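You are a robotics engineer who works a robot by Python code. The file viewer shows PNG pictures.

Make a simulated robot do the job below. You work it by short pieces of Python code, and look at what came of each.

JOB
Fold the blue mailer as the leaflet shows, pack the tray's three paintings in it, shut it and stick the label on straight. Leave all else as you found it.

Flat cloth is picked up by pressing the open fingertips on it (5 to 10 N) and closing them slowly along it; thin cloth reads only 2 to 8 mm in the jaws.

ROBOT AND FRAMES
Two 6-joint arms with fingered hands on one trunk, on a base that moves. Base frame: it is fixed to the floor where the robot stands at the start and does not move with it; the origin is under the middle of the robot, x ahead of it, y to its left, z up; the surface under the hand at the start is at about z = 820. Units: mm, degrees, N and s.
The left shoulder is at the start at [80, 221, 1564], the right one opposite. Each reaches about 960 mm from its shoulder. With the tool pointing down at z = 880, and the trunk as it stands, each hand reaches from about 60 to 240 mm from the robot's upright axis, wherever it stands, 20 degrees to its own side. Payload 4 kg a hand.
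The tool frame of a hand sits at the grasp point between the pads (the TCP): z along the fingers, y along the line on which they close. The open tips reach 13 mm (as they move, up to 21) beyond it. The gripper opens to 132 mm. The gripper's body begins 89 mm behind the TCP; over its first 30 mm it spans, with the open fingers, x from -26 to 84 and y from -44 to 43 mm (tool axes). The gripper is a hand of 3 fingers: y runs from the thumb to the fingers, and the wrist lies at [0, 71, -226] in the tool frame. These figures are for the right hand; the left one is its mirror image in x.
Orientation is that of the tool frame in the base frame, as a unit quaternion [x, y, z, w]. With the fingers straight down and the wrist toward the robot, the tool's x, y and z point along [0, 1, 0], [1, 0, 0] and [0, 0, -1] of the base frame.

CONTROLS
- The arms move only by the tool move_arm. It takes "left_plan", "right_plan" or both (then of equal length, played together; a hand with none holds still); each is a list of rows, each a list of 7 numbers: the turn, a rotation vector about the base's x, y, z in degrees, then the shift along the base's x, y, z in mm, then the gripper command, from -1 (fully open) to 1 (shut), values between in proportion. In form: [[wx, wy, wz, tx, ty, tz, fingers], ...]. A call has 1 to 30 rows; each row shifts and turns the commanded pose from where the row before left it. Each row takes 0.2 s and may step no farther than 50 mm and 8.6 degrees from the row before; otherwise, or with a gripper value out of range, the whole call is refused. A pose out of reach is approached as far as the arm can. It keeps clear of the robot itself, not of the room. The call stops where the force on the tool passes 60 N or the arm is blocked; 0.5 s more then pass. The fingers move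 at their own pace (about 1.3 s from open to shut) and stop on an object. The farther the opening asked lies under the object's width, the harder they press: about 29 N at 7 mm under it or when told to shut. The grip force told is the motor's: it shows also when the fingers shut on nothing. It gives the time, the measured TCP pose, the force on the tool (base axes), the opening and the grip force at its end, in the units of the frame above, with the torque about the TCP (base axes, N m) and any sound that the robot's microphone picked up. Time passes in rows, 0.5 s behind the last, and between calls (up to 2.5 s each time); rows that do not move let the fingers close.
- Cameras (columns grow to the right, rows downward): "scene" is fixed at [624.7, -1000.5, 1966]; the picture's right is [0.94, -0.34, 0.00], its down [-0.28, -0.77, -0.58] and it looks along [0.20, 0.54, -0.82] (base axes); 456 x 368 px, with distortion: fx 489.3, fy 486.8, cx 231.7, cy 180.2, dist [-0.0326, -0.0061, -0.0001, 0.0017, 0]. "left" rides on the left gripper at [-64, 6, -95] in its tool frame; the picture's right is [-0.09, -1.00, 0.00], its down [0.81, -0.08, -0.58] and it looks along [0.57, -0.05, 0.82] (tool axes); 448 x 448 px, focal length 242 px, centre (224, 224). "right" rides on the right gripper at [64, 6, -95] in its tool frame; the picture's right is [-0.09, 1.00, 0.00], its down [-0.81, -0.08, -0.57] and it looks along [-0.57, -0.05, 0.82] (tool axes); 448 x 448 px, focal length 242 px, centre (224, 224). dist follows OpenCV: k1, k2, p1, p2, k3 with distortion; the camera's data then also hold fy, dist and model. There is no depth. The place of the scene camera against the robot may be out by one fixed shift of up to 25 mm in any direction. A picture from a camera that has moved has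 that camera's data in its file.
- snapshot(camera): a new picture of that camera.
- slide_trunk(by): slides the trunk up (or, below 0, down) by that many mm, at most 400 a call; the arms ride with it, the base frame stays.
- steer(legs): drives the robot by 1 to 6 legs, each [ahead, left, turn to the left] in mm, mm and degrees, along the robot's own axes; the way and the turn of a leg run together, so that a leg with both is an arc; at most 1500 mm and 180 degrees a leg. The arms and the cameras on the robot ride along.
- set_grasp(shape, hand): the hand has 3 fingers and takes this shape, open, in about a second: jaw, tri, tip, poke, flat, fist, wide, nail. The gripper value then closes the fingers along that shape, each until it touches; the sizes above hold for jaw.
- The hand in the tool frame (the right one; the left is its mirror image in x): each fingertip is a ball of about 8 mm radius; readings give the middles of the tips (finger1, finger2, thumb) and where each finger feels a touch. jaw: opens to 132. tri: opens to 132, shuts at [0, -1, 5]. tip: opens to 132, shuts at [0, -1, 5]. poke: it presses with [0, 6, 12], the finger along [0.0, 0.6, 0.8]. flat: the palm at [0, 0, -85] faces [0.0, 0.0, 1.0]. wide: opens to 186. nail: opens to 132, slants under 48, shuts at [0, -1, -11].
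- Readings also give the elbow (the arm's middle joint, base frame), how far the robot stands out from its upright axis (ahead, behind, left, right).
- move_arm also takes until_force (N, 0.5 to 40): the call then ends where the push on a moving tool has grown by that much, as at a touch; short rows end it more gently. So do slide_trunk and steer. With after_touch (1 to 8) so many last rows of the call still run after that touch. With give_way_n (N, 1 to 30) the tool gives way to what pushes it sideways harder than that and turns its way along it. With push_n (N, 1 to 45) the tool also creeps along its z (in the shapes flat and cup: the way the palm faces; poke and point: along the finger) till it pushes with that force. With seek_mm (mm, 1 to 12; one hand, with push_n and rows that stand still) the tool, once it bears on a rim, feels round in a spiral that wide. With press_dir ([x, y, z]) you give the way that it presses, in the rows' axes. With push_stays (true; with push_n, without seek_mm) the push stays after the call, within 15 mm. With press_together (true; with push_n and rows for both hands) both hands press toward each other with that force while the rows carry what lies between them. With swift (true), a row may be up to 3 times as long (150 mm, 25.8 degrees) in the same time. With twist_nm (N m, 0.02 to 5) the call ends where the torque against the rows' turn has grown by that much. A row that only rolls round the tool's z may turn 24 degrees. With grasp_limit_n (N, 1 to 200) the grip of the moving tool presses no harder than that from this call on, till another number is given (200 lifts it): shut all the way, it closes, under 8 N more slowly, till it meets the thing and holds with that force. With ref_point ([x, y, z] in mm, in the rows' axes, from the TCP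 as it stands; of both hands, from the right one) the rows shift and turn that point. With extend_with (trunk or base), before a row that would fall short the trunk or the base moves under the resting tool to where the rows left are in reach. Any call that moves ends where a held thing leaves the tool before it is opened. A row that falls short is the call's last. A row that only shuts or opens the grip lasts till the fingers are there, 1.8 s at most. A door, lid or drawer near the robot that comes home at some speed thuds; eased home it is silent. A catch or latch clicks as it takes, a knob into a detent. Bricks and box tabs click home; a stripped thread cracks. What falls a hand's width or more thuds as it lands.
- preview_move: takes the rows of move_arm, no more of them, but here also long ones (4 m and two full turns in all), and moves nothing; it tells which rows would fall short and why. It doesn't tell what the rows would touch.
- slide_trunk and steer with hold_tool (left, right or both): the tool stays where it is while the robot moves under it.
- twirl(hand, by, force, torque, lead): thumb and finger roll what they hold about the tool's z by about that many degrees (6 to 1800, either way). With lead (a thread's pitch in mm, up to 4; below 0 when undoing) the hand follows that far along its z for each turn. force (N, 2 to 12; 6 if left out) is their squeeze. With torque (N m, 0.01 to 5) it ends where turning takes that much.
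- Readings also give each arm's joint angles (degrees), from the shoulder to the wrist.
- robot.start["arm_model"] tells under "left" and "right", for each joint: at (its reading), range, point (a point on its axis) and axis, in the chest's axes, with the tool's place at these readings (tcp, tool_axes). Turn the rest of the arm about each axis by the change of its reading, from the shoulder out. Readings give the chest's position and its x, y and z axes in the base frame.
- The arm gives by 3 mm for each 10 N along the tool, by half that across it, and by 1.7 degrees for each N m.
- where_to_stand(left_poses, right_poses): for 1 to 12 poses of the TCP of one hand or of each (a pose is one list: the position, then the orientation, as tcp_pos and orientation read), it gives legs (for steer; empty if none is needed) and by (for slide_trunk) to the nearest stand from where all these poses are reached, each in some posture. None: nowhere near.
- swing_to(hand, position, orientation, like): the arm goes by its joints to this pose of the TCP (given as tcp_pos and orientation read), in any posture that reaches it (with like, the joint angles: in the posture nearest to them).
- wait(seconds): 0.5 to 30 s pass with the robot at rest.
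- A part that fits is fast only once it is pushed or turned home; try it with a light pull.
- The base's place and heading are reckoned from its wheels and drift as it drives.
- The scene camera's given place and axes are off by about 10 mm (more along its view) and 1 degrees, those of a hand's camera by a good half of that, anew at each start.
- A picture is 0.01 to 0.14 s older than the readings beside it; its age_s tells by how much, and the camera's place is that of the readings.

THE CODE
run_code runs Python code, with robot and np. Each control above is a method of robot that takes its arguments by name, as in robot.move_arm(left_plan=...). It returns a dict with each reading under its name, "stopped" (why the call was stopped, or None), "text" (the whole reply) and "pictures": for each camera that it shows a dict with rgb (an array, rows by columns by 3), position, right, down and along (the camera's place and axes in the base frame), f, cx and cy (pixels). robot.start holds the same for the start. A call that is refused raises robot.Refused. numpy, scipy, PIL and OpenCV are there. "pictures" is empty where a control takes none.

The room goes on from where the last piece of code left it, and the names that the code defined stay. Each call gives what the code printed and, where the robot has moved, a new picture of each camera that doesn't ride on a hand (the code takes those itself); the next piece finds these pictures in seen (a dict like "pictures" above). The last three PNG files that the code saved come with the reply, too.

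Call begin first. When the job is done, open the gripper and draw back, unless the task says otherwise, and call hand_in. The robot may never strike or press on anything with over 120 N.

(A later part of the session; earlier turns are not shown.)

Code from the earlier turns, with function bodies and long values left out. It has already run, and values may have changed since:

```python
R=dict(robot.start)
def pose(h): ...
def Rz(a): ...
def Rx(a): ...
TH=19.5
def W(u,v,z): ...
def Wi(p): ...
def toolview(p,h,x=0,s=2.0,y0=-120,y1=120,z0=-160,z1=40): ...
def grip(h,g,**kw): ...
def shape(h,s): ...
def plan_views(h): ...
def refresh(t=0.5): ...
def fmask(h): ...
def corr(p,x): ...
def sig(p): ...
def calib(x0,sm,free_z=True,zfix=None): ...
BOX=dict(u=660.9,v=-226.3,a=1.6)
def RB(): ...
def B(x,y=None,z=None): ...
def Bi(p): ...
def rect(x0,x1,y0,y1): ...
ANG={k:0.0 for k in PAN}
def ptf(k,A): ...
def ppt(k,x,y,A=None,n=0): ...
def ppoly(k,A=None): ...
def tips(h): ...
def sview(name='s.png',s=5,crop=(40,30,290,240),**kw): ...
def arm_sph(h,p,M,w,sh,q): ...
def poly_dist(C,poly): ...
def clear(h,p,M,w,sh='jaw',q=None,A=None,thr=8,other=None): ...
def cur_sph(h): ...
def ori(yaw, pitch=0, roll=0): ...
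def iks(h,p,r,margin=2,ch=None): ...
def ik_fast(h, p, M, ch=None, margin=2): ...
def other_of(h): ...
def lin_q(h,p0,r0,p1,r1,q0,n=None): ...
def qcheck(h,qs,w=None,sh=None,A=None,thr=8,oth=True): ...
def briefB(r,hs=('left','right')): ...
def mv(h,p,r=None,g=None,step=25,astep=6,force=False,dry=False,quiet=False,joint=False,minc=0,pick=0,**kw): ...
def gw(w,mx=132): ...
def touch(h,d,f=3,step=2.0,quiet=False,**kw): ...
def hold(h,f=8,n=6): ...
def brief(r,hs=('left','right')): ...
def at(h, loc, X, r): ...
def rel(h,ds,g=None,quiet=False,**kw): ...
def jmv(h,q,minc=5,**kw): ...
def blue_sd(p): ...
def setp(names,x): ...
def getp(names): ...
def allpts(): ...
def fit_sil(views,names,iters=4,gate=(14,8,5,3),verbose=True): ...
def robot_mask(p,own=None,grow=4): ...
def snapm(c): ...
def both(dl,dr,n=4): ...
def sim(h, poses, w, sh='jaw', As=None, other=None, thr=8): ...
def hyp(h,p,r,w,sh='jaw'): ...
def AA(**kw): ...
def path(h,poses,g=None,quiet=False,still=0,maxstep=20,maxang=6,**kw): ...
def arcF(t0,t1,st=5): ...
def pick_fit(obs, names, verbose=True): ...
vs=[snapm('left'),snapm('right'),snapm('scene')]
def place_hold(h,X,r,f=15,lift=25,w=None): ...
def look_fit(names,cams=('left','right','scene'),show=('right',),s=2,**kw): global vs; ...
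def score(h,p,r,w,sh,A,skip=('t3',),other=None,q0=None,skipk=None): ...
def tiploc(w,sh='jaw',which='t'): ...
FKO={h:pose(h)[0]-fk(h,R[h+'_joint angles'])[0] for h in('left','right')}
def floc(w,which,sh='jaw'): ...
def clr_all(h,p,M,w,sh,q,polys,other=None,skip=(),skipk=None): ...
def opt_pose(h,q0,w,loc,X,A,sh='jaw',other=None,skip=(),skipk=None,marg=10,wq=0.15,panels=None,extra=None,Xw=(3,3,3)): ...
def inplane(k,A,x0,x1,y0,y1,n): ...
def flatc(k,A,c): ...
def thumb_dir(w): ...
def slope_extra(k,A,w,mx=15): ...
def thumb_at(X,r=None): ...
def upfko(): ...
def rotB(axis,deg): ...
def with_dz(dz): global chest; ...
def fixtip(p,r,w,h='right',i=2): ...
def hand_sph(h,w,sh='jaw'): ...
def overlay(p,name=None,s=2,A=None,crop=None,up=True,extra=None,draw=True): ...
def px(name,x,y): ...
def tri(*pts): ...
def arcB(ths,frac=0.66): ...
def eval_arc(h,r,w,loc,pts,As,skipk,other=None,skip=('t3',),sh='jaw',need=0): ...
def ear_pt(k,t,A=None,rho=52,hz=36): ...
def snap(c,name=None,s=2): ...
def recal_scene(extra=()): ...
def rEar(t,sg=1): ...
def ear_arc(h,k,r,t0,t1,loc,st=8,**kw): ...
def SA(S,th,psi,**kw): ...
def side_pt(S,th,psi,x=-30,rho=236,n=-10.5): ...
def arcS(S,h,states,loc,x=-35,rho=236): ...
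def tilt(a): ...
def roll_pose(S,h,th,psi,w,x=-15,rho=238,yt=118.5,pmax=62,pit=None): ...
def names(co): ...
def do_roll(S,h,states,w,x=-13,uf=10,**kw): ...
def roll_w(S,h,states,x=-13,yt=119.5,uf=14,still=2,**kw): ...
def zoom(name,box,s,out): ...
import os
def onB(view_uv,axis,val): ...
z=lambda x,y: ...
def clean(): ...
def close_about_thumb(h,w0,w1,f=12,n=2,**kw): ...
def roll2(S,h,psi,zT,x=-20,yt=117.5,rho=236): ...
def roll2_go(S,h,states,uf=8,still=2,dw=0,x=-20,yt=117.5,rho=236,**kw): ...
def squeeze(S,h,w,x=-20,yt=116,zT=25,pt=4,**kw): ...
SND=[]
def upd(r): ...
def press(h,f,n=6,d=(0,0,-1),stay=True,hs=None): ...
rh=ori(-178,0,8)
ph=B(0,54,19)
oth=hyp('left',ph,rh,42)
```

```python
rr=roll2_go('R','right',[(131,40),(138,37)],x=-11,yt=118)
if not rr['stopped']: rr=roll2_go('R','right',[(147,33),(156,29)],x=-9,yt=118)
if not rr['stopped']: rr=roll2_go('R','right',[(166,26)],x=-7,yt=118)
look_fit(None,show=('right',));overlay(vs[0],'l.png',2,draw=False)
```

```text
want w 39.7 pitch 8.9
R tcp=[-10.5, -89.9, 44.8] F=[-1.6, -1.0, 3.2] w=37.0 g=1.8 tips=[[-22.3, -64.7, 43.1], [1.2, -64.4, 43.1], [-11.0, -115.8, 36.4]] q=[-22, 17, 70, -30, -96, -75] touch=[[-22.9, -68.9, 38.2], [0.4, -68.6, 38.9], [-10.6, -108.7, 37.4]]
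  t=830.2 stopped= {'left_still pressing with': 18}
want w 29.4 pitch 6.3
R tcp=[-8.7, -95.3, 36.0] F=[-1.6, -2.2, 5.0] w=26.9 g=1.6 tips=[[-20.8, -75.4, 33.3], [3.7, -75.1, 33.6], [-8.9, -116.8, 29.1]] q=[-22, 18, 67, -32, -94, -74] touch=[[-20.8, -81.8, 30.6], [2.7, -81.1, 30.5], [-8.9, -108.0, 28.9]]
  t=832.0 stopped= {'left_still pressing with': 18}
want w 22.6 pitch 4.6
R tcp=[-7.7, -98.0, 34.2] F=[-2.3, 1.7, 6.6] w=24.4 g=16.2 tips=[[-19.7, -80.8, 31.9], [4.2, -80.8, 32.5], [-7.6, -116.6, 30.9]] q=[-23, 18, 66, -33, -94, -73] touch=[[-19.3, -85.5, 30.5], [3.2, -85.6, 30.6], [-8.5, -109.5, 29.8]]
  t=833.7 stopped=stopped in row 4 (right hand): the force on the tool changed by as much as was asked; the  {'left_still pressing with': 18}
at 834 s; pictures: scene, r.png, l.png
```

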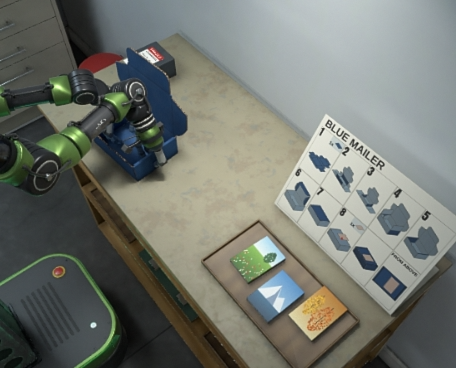

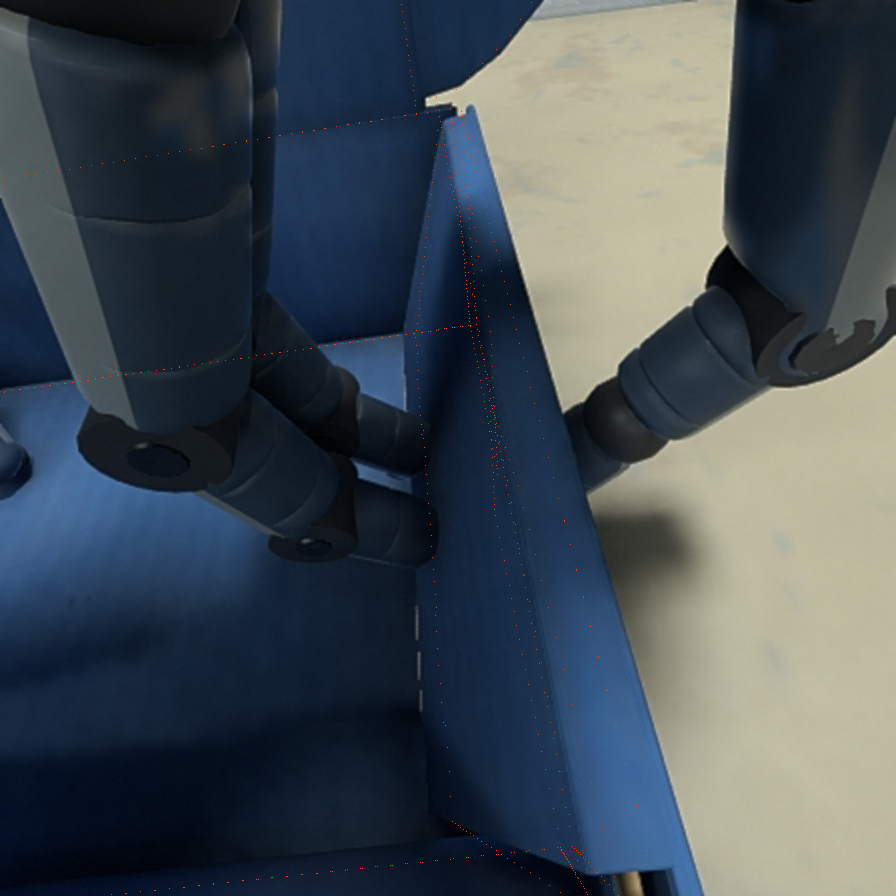

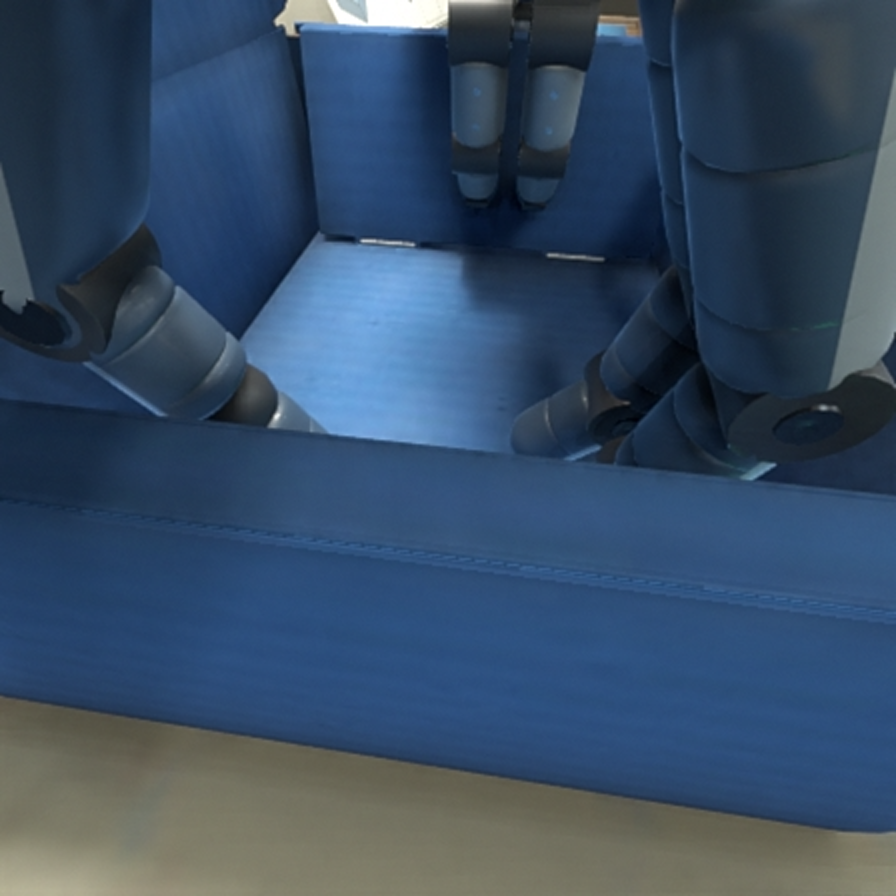

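```python
clean(); rel('right',[[0,0,0.7]]*3+[[0,0,0]]*2,g=gw(33))
r=ori(90,3)
path('right',[(at('right',tiploc(33),(-7,-121,19),r),r)],maxstep=3,until_force=8)
clean()
rr=rel('right',[[0,-1,0.5]]*6+[[0,0,0]]*4,g=gw(16),grasp_limit_n=200)
look_fit(None,show=('right',));overlay(vs[0],'l.png',2,draw=False); zoom('l.png',(290,10,690,300),3,'z1.png')
```

```text
R tcp=[-6.5, -98.4, 35.1] F=[0.2, 1.0, 0.3] w=32.0 g=0.1 tips=[[-18.6, -75.5, 34.0], [5.5, -76.2, 33.8], [-6.2, -119.5, 30.3]] q=[-23, 18, 66, -33, -94, -73] touch=[[-18.8, -83.5, 31.1], [4.3, -83.4, 30.8], None]
  t=835.9 stopped= {'left_still pressing with': 18}
R tcp=[-8.3, -97.3, 23.9] F=[1.1, 1.1, 2.0] w=31.1 g=0.2 tips=[[-20.5, -76.4, 21.1], [3.4, -76.6, 21.4], [-8.0, -118.6, 19.9]] q=[-24, 19, 62, -35, -93, -71] touch=[[-20.7, -82.4, 18.2], [2.4, -82.7, 18.5], [-8.2, -111.2, 20.0]]
  t=837.1 stopped= {'left_still pressing with': 18}
SOUND: heard: click, click, click, click, click, click
R tcp=[-8.3, -103.9, 25.5] F=[0.1, -0.9, -1.1] w=11.1 g=0.2 tips=[[-20.2, -90.4, 21.6], [3.9, -91.9, 21.2], [-7.9, -117.5, 20.8]] q=[-23, 19, 63, -36, -93, -72] touch=[None, [2.9, -98.4, 21.7], None]
  t=840.3 stopped= {'left_still pressing with': 18, 'heard': 'click, click, click, click, click, click'}
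at 840 s; pictures: scene, r.png, l.png, z1.png
```

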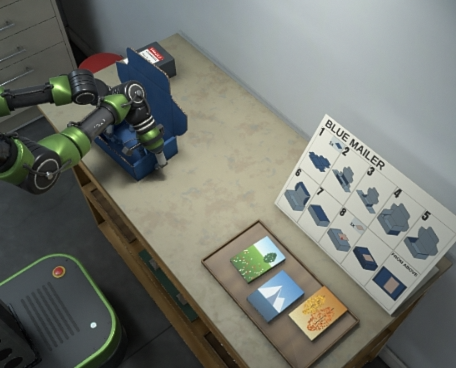

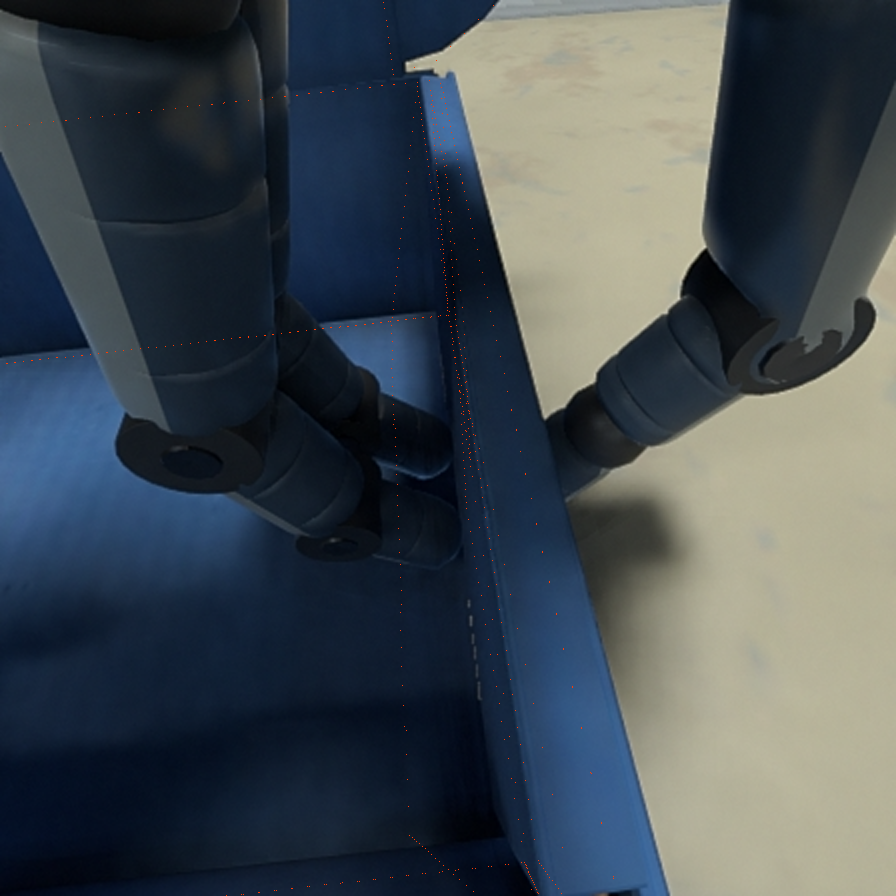

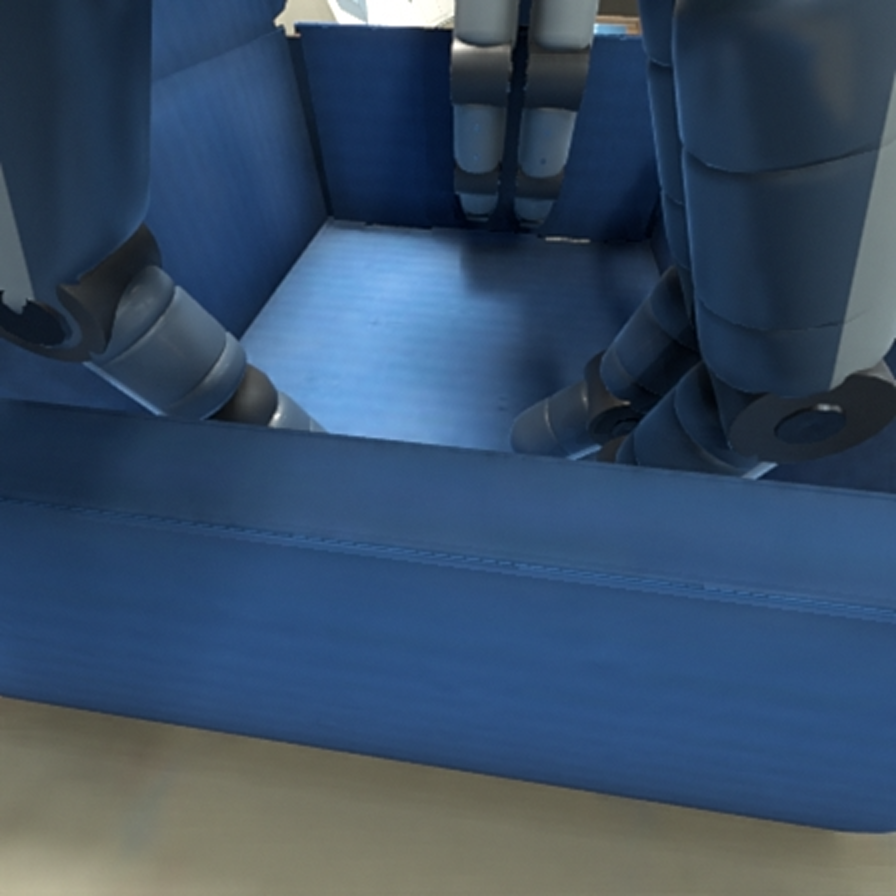

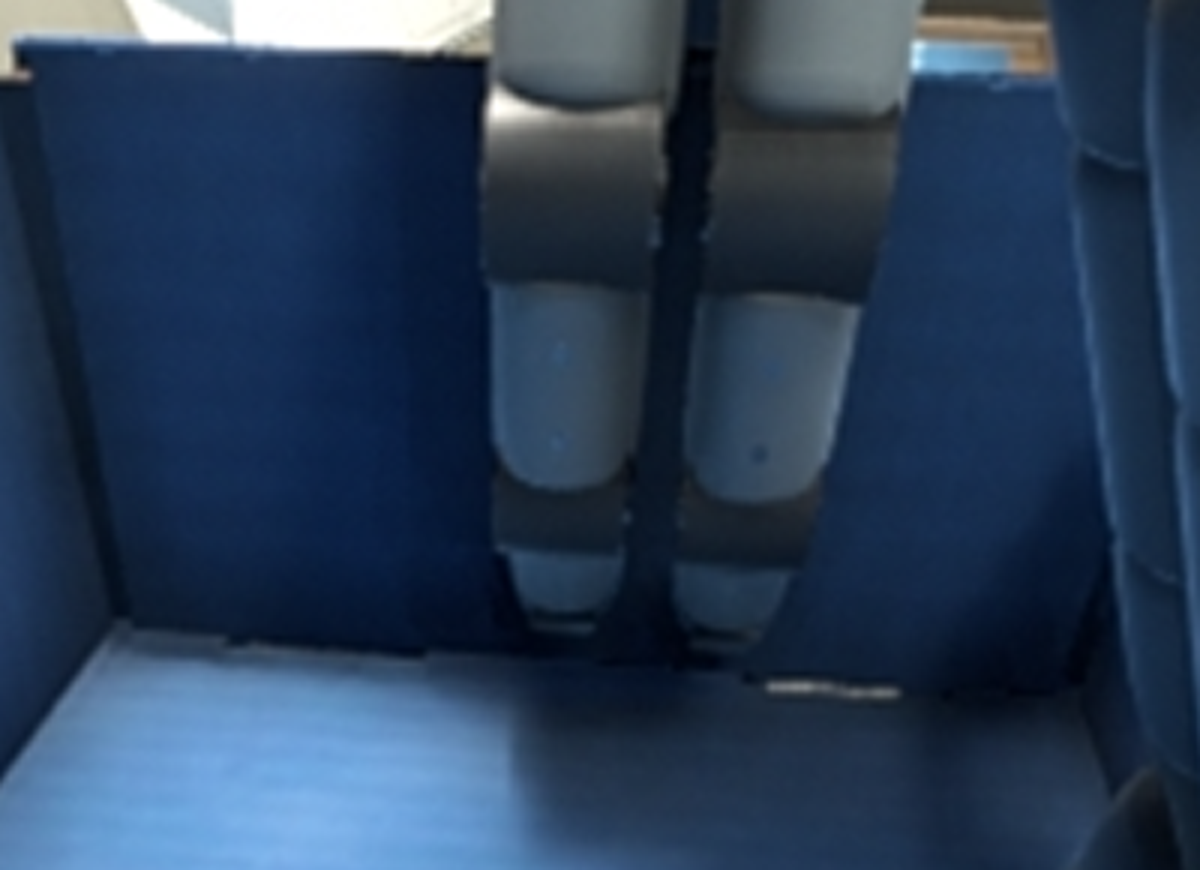

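```python
ANG.update(sideR=90,brR=90,inR=90); SND.clear(); clean()
rr=rel('right',[[0,0,0]]*6,g=gw(45))
look_fit(None,show=('right',));overlay(vs[0],'l.png',2,draw=False); zoom('l.png',(290,10,690,300),3,'z1.png')
```

```text
R tcp=[-7.7, -103.9, 25.4] F=[-0.1, -0.0, -0.0] w=44.9 g=0.0 tips=[[-19.9, -72.8, 21.6], [4.5, -73.9, 21.5], [-7.9, -136.1, 19.5]] q=[-23, 19, 63, -36, -93, -72]
  t=842.7 stopped= {'left_still pressing with': 18}
at 843 s; pictures: scene, r.png, l.png, z1.png
```

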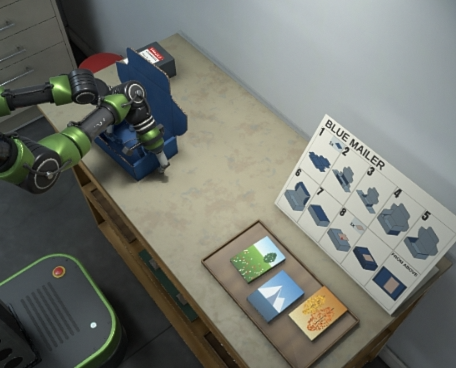

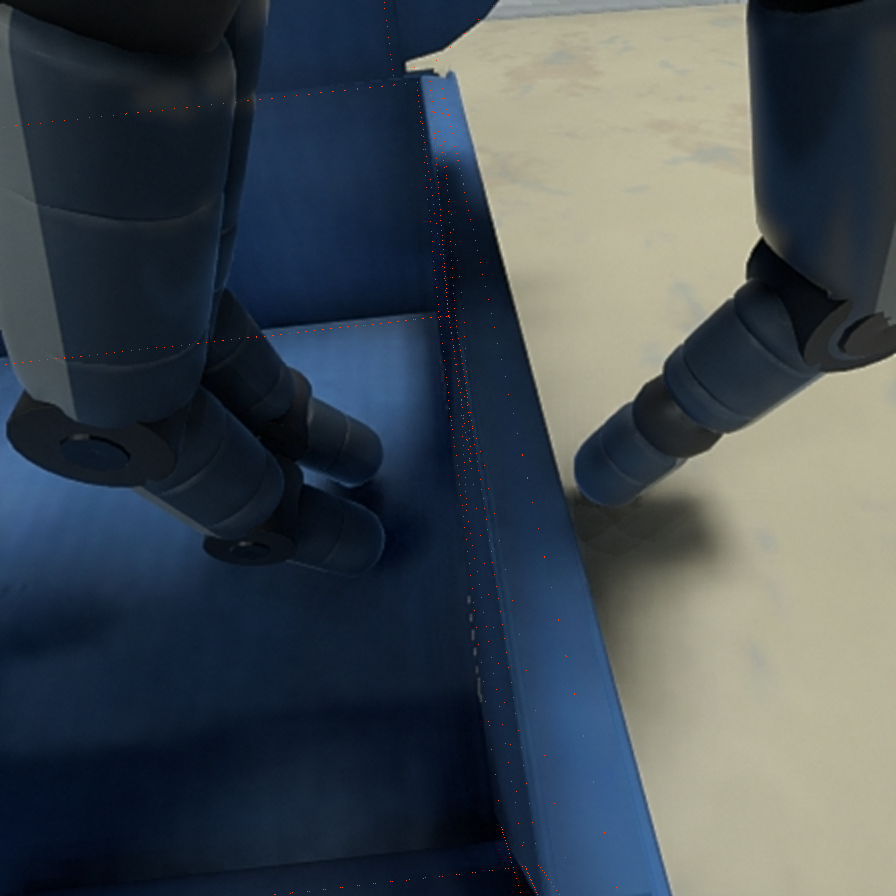

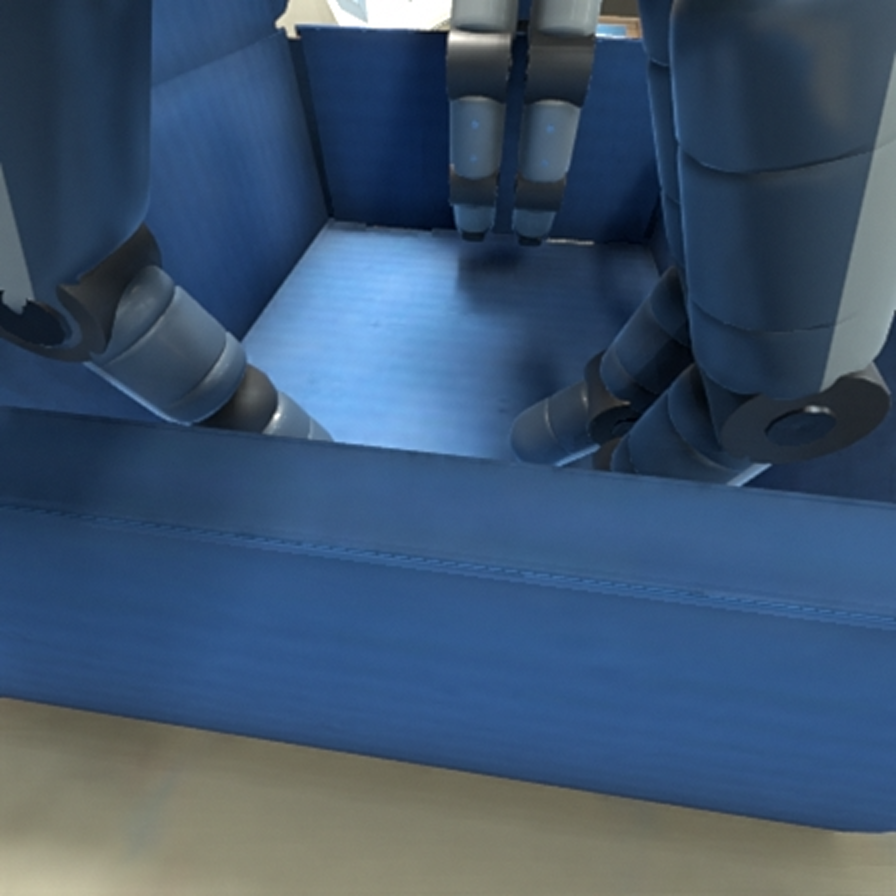

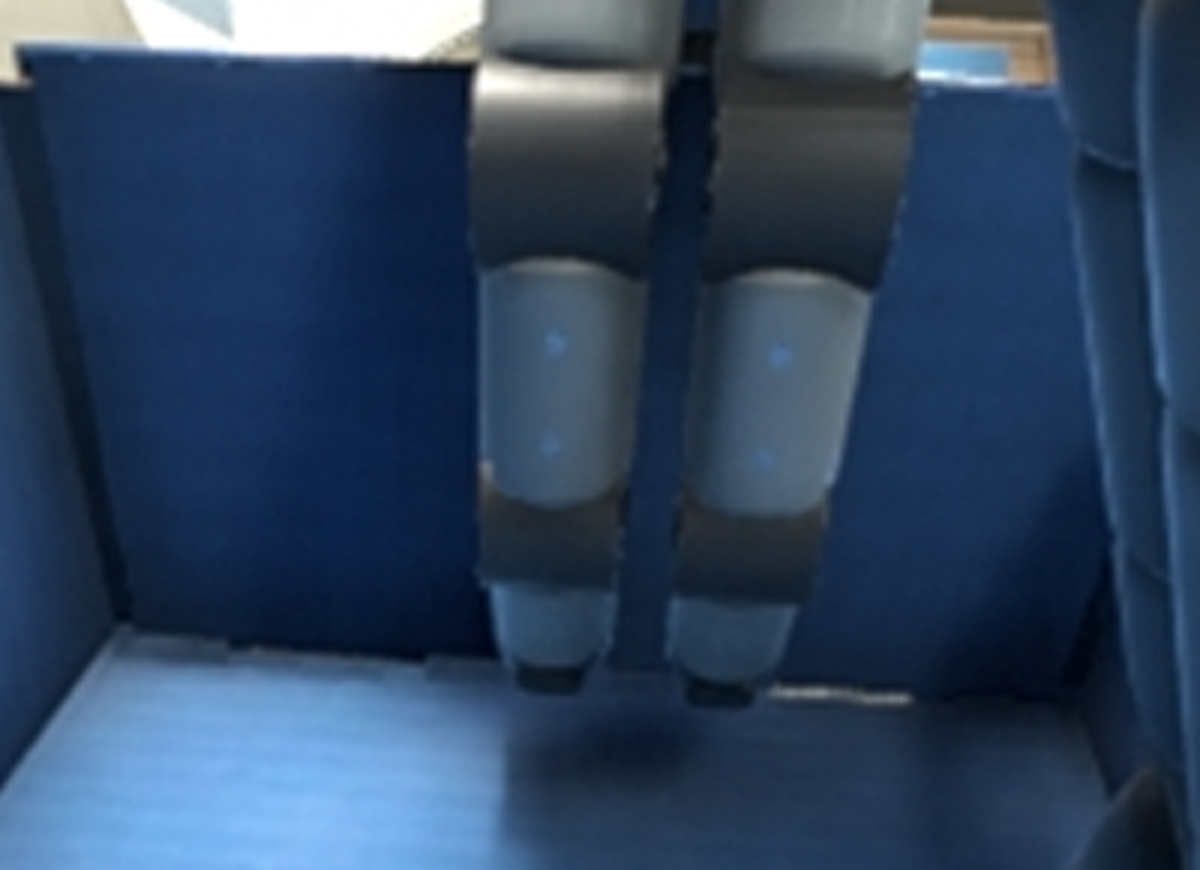

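```python
for q_ in [(535,880),(662,880),(490,560),(580,560),(422,78),(455,75)]: print(q_,onB(px('r.png',*q_),2,74).round(1))
p,r=pose('right'); path('right',[(p+[0,0,80],r)],until_force=4,maxstep=12,quiet=True)
rr_=ori(90,35); lf=floc(30,'f')
mv('right',at('right',floc(45,'f'),(-15,-104,112),rr_),rr_,minc=3,quiet=True); grip('right',gw(30))
mv('right',at('right',lf,(-15,-104.5,94),rr_),rr_,minc=3,quiet=True)
clean(); touch('right',[0,0,-16],3,1.0)
look_fit(None,show=('right',))
```

```text
(535, 880) [ -69.9 -102.9   74. ]
(662, 880) [ -70.6 -111.6   74. ]
(490, 560) [ -46.1 -103.1   74. ]
(580, 560) [ -47.1 -111.7   74. ]
(422, 78) [  80.3 -104.    74. ]
(455, 75) [  79.9 -112.2   74. ]
R tcp=[-14.6, -125.0, 72.6] F=[-0.4, 0.1, 1.9] w=29.8 g=0.0 tips=[[-27.3, -102.3, 82.5], [-2.5, -104.0, 81.3], [-15.0, -142.6, 56.1]] q=[-5, 13, 79, -5, -92, -91] touch=[[-26.4, -101.3, 74.0], [-3.2, -101.7, 75.1], None]
  t=853.7 stopped=stopped in row 15 (right hand): the force on the tool changed by as much as was asked; the {'left_still pressing with': 18}
at 854 s; pictures: scene, r.png
```

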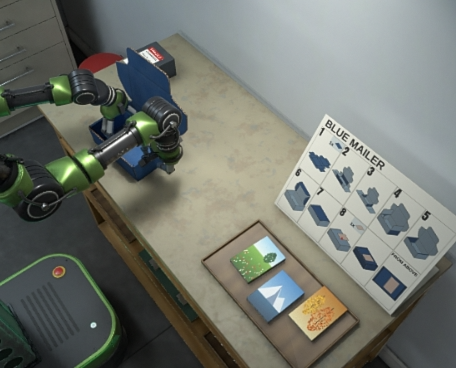

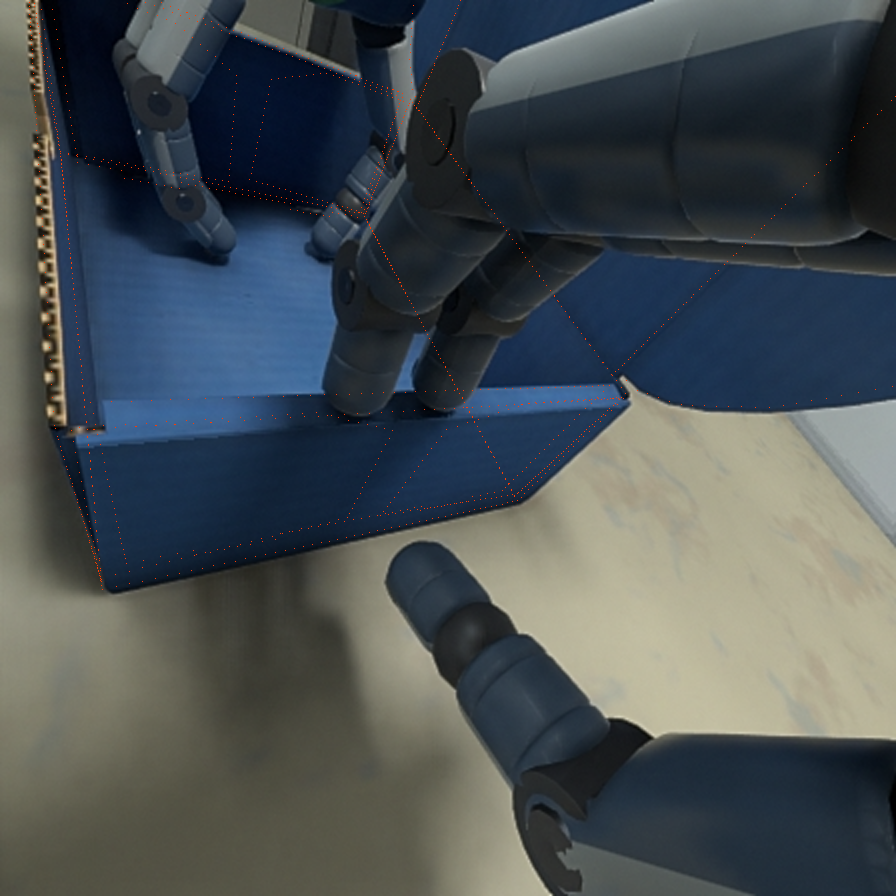

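```python
clean(); rel('right',[[0,-1,1.5],[0,-1,0],[0,0,-1.5]],quiet=True)
press('right',9); press('right',18,n=8)
v=snap('left'); overlay(v,'l.png',2,draw=False); zoom('l.png',(290,10,690,300),3,'z1.png')
clean(); rel('right',[[0,0,4]]*4+[[0,-10,12]]*3)
v=snap('left'); overlay(v,'l.png',2,draw=False); zoom('l.png',(290,10,690,300),3,'z2.png'); os.utime('z1.png'); print(SND)
```

```text
R tcp=[-17.6, -127.4, 72.0] F=[-0.9, -0.8, 6.3] w=30.8 g=0.0 tips=[[-30.3, -104.9, 81.5], [-5.0, -104.7, 81.8], [-17.9, -145.0, 55.4]] q=[-5, 13, 79, -5, -91, -92] touch=[[-30.6, -103.8, 74.5], [-7.2, -103.9, 75.5], None]
  t=856.5 stopped= {'left_still pressing with': 18, 'right_still pressing with': 9}
R tcp=[-15.7, -127.4, 71.2] F=[-2.2, -0.3, 16.3] w=29.9 g=0.1 tips=[[-28.5, -105.0, 80.9], [-3.2, -104.8, 81.2], [-16.0, -144.8, 54.4]] q=[-4, 13, 78, -4, -91, -92] touch=[[-28.1, -102.0, 74.4], [-4.8, -103.6, 74.2], None]
  t=858.8 stopped= {'left_still pressing with': 18, 'right_still pressing with': 18}
R tcp=[-18.0, -155.9, 115.2] F=[0.3, 0.4, -0.1] w=29.8 g=0.0 tips=[[-29.9, -134.3, 124.8], [-5.6, -134.2, 124.5], [-18.3, -173.5, 98.7]] q=[-1, 13, 86, -5, -98, -96]
  t=860.8 stopped= {'left_still pressing with': 18}
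[]
at 861 s; pictures: scene, l.png, z2.png, z1.png
```

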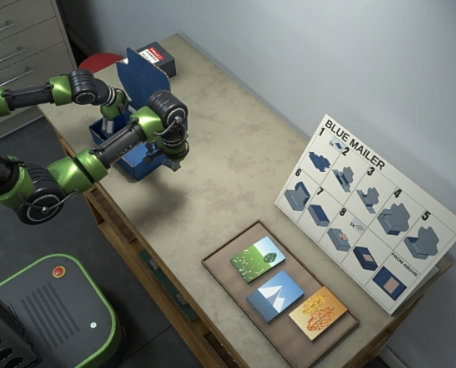

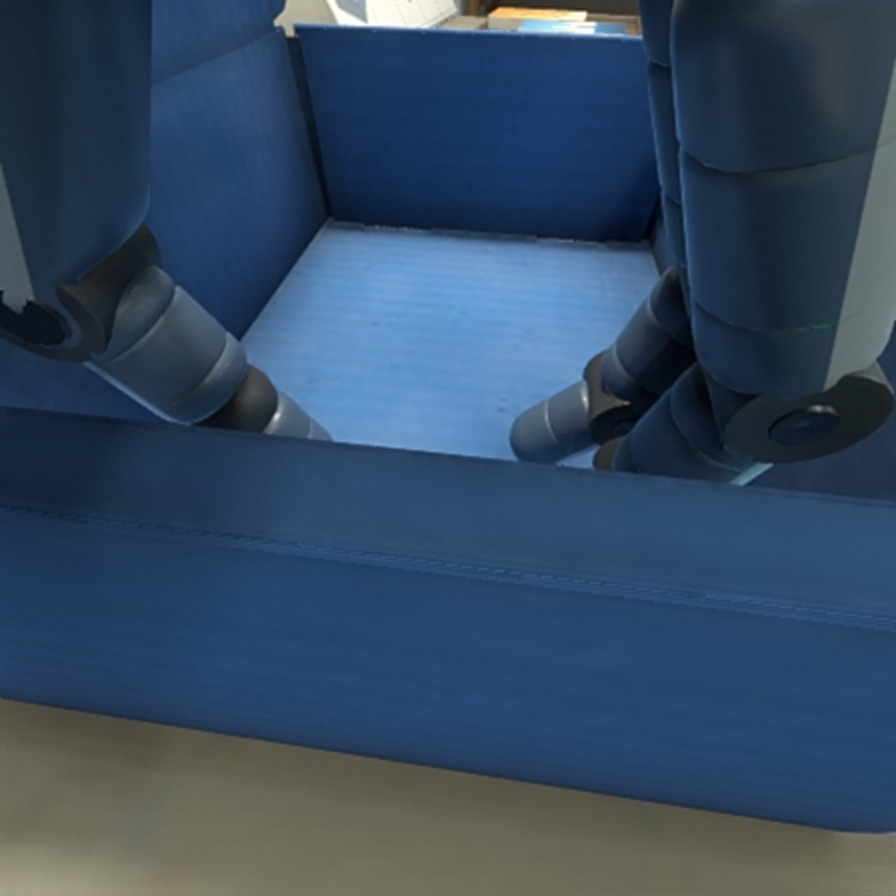

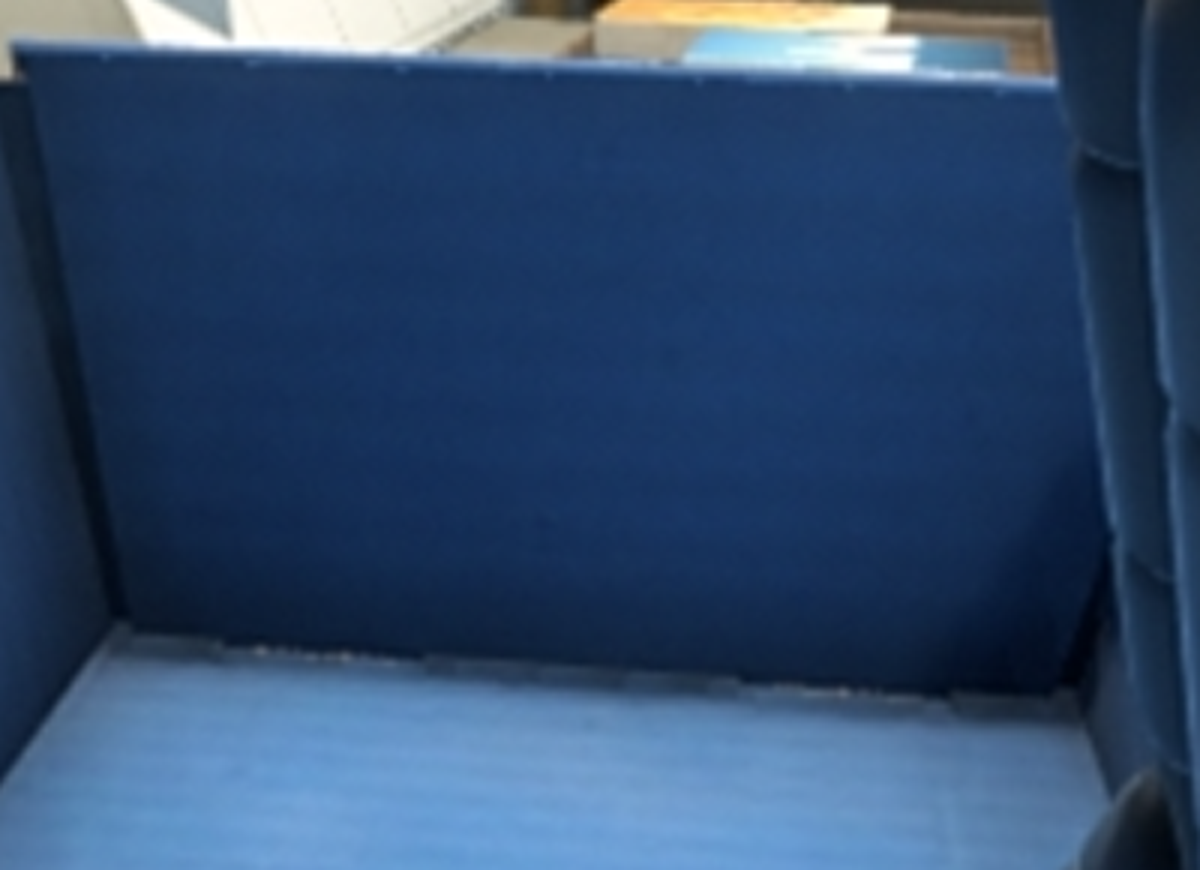

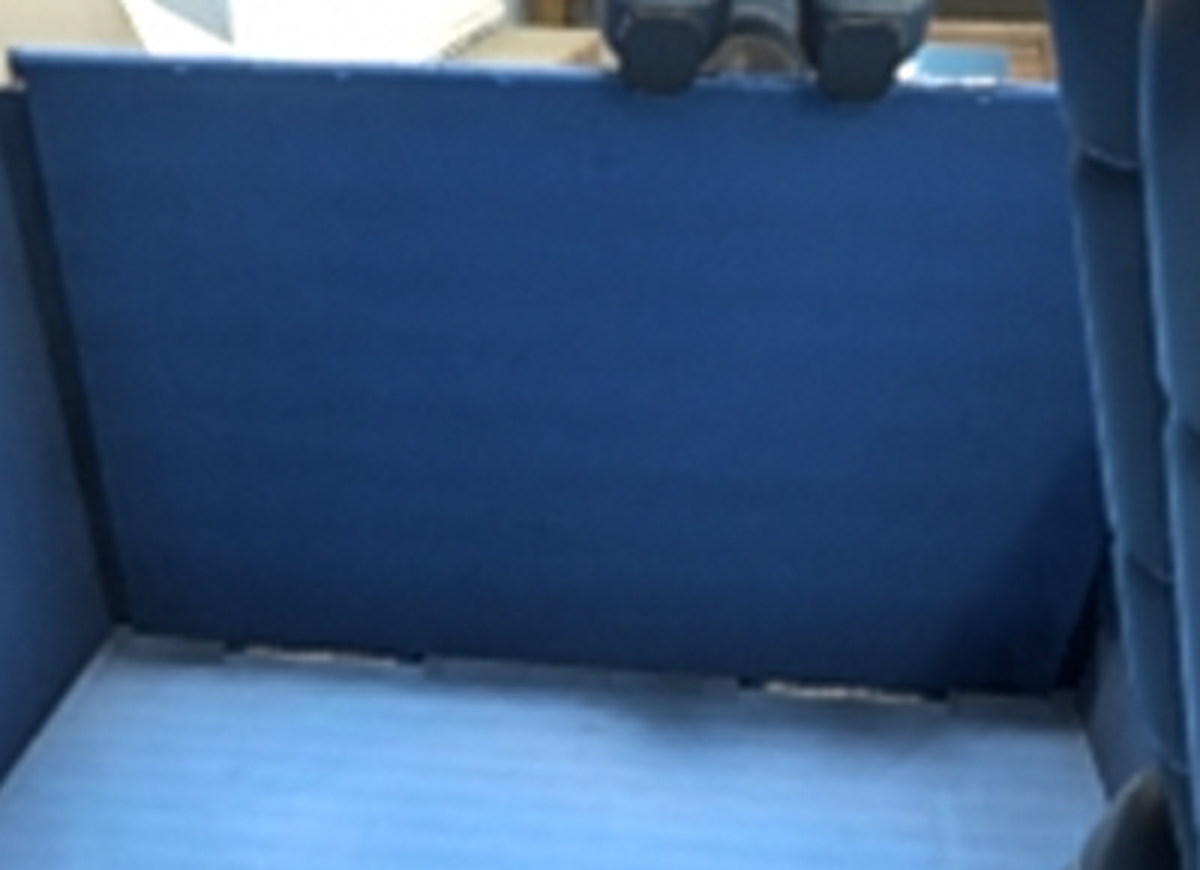

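```python
clean(); p,r=pose('left'); path('left',[(p+[0,0,15],r),(p+[0,0,110]+RB().apply([-15,0,0]),r)],maxstep=12,until_force=None) if False else None
rel('left',[[0,0,5]]*3,quiet=True); rel('left',[[-2,0,13]]*8,until_force=4)
def oriT(yaw,pitch=0,roll=0): return ori(yaw-BOX['a'],pitch,roll)
tg={'g':(W(653,-741,835),oriT(86)),'b':(W(621,-843,835),oriT(90)),'o':(W(670,-941,835),oriT(90)),'o+':(W(670,-941,950),oriT(90)),'box':(B(-5,0,18),ori(90)),'box+':(B(-5,0,125),ori(90))}
for dv in (-100,-170,-240,-310):
  for du in (0,40):
    for dz in (-80,0,60):
        o={}
        for k,(p_,r_) in tg.items():
            s_=ik_fast('right',p_-FKO['right']-(W(du,dv,0)-W(0,0,0))-[0,0,dz],r_.as_matrix())
            o[k]=(int(s_[0][3]),int(s_[0][5])) if s_ else None
        print(dv,du,dz,o)
```

```text
L tcp=[-12.8, 55.2, 129.5] F=[0.3, 0.5, 1.0] w=40.6 g=0.0 tips=[[-41.6, 65.0, 122.9], [-38.7, 41.4, 126.3], [16.0, 55.6, 124.6]] q=[-20, 0, 104, -14, -65, -147]
  t=866.8 stopped= 
-100 0 -80 {'g': (74, -86), 'b': (74, -75), 'o': (43, -62), 'o+': (65, -79), 'box': (41, -104), 'box+': None}
-100 0 0 {'g': (56, -74), 'b': (56, -64), 'o': None, 'o+': (52, -68), 'box': None, 'box+': (48, -109)}
-100 0 60 {'g': (33, -63), 'b': (33, -52), 'o': None, 'o+': (33, -57), 'box': None, 'box+': (26, -96)}
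-100 40 -80 {'g': (83, -87), 'b': (82, -76), 'o': (56, -65), 'o+': (75, -81), 'box': (54, -110), 'box+': None}
-100 40 0 {'g': (67, -76), 'b': (66, -65), 'o': (29, -50), 'o+': (63, -71), 'box': (21, -91), 'box+': None}
-100 40 60 {'g': (50, -66), 'b': (48, -55), 'o': None, 'o+': (50, -61), 'box': None, 'box+': (45, -104)}
-170 0 -80 {'g': (77, -91), 'b': (80, -82), 'o': (57, -71), 'o+': (76, -86), 'box': None, 'box+': None}
-170 0 0 {'g': (60, -80), 'b': (64, -70), 'o': (30, -56), 'o+': (64, -76), 'box': None, 'box+': None}
-170 0 60 {'g': (40, -70), 'b': (45, -60), 'o': None, 'o+': (51, -67), 'box': None, 'box+': None}
-170 40 -80 {'g': (86, -93), 'b': (88, -82), 'o': (68, -73), 'o+': (85, -88), 'box': (24, -101), 'box+': None}
-170 40 0 {'g': (70, -82), 'b': (73, -71), 'o': (48, -60), 'o+': (74, -77), 'box': None, 'box+': (37, -108)}
-170 40 60 {'g': (54, -73), 'b': (57, -62), 'o': None, 'o+': (63, -69), 'box': None, 'box+': None}
-240 0 -80 {'g': (77, -97), 'b': (84, -88), 'o': (66, -77), 'o+': (83, -92), 'box': None, 'box+': None}
-240 0 0 {'g': (61, -86), 'b': (68, -77), 'o': (45, -65), 'o+': (72, -82), 'box': None, 'box+': None}
-240 0 60 {'g': (41, -75), 'b': (52, -67), 'o': None, 'o+': (61, -74), 'box': None, 'box+': None}
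-240 40 -80 {'g': (86, -99), 'b': (92, -88), 'o': (76, -79), 'o+': (92, -94), 'box': None, 'box+': None}
-240 40 0 {'g': (71, -88), 'b': (77, -78), 'o': (59, -67), 'o+': (81, -84), 'box': None, 'box+': None}
-240 40 60 {'g': (55, -79), 'b': (62, -69), 'o': (38, -57), 'o+': (71, -75), 'box': None, 'box+': None}
-310 0 -80 {'g': (76, -102), 'b': (86, -93), 'o': (71, -83), 'o+': (88, -98), 'box': None, 'box+': None}
-310 0 0 {'g': (59, -90), 'b': (70, -83), 'o': (53, -72), 'o+': (77, -88), 'box': None, 'box+': None}
-310 0 60 {'g': (37, -79), 'b': (54, -74), 'o': (26, -59), 'o+': (66, -80), 'box': None, 'box+': None}
-310 40 -80 {'g': (85, -104), 'b': (93, -94), 'o': (81, -85), 'o+': (96, -99), 'box': None, 'box+': None}
-310 40 0 {'g': (69, -93), 'b': (79, -84), 'o': (65, -74), 'o+': (86, -89), 'box': None, 'box+': None}
-310 40 60 {'g': (53, -84), 'b': (64, -76), 'o': (47, -64), 'o+': (76, -82), 'box': None, 'box+': None}
at 867 s; pictures: scene
```

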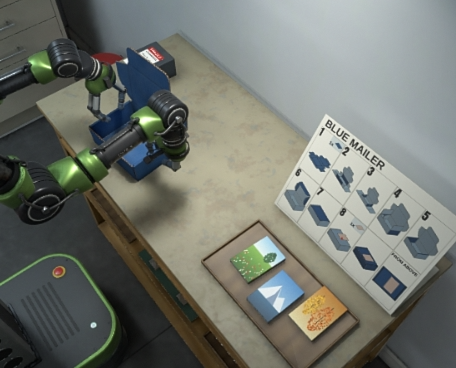

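```python
for dv in (0,-40,-70):
  for du in (40,):
    for dz in (-100,-60,-30,0):
        o={}
        for k,(p_,r_) in tg.items():
            s_=ik_fast('right',p_-FKO['right']-(W(du,dv,0)-W(0,0,0))-[0,0,dz],r_.as_matrix())
            o[k]=(int(s_[0][3]),int(s_[0][5])) if s_ else None
        print(dv,du,dz,o)
print(R['robot x, y, heading'],Wi(np.array([*R['robot x, y, heading'][:2],0])),R['stands out'],R['chest position'],R['trunk travel left (down, up)'])
print(Wi(np.array(R['left_elbow'])),Wi(np.array(R['right_elbow'])))
```

```text
0 40 -100 {'g': (78, -81), 'b': (72, -70), 'o': (31, -54), 'o+': (58, -73), 'box': None, 'box+': None}
0 40 -60 {'g': (71, -75), 'b': (64, -64), 'o': None, 'o+': (51, -67), 'box': (70, -109), 'box+': None}
0 40 -30 {'g': (64, -71), 'b': (57, -60), 'o': None, 'o+': (45, -62), 'box': (64, -104), 'box+': None}
0 40 0 {'g': (57, -66), 'b': (49, -54), 'o': None, 'o+': (37, -57), 'box': (56, -100), 'box+': None}
-40 40 -100 {'g': (82, -84), 'b': (78, -74), 'o': (47, -61), 'o+': (67, -78), 'box': None, 'box+': None}
-40 40 -60 {'g': (75, -79), 'b': (71, -68), 'o': (33, -53), 'o+': (61, -72), 'box': (63, -109), 'box+': None}
-40 40 -30 {'g': (69, -75), 'b': (64, -64), 'o': None, 'o+': (56, -68), 'box': (56, -104), 'box+': None}
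-40 40 0 {'g': (62, -70), 'b': (57, -59), 'o': None, 'o+': (50, -64), 'box': (47, -99), 'box+': None}
-70 40 -100 {'g': (84, -87), 'b': (82, -76), 'o': (54, -65), 'o+': (73, -81), 'box': None, 'box+': None}
-70 40 -60 {'g': (77, -82), 'b': (75, -71), 'o': (44, -58), 'o+': (68, -76), 'box': (57, -108), 'box+': None}
-70 40 -30 {'g': (71, -78), 'b': (69, -66), 'o': (32, -52), 'o+': (63, -72), 'box': (49, -103), 'box+': None}
-70 40 0 {'g': (65, -73), 'b': (62, -62), 'o': None, 'o+': (57, -67), 'box': (38, -97), 'box+': None}
[163.3, -178.3, 18.7] [  94.41559249 -222.58363797    0.        ] [585.0, 290.0, 312.0, 294.0] [166.2, -180.2, 1502.1] [-755.0, 85.0]
[ 213.53529356  -18.01272895 1126.2       ] [ 288.2017086  -443.75694379 1141.7       ]
at 867 s; pictures: none, as the robot has not moved
```

```python
mv('left',B(-70,120,170),ori(-135,15,0),minc=8,quiet=True)
mv('left',B(-110,250,170),ori(-90,30,0),minc=8)
mv('right',B(-60,-300,170),ori(90,25),minc=8)
hd=R['robot x, y, heading'][2]; d=Rz(TH-hd).apply([38,-62,0]); print(d)
rr=upd(robot.steer(legs=[[float(d[0]),float(d[1]),0.0]])); upfko(); brief(rr)
print(R['robot x, y, heading'],Wi(np.array([*R['robot x, y, heading'][:2],0])))
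look_fit(None,show=('left','right','scene'))
```

```text
L tcp=[-108.7, 248.7, 170.0] F=[0.6, 1.2, 0.3] w=40.6 g=0.1 tips=[[-120.5, 221.7, 179.9], [-96.6, 223.4, 179.1], [-108.5, 271.1, 151.1]] q=[15, -7, 120, -10, -110, -102]
  t=871.5 stopped= 
R tcp=[-60.7, -302.3, 174.0] F=[0.0, 0.3, 0.1] w=29.8 g=0.1 tips=[[-72.6, -279.4, 179.8], [-48.3, -279.4, 179.4], [-60.9, -322.5, 160.8]] q=[13, 11, 100, -15, -105, -114]
  t=873.5 stopped= 
[ 38.86195109 -61.46339364   0.        ]
L tcp=[-78.7, 185.5, 170.3] F=[-0.6, -0.1, 0.0] w=40.6 g=0.0 tips=[[-90.4, 158.5, 180.3], [-66.5, 160.3, 179.5], [-78.7, 207.8, 151.4]] q=[15, -7, 120, -10, -111, -102]
R tcp=[-29.6, -364.1, 174.2] F=[0.1, 0.9, 0.1] w=30.2 g=0.0 tips=[[-41.6, -341.2, 179.8], [-17.3, -341.1, 179.5], [-29.8, -384.4, 161.1]] q=[13, 11, 100, -15, -105, -114]
  t=875.4 stopped= 
[217.1, -224.8, 19.0] [ 129.60768576 -284.37527634    0.        ]
at 875 s; pictures: scene, l.png, r.png, s.png
```

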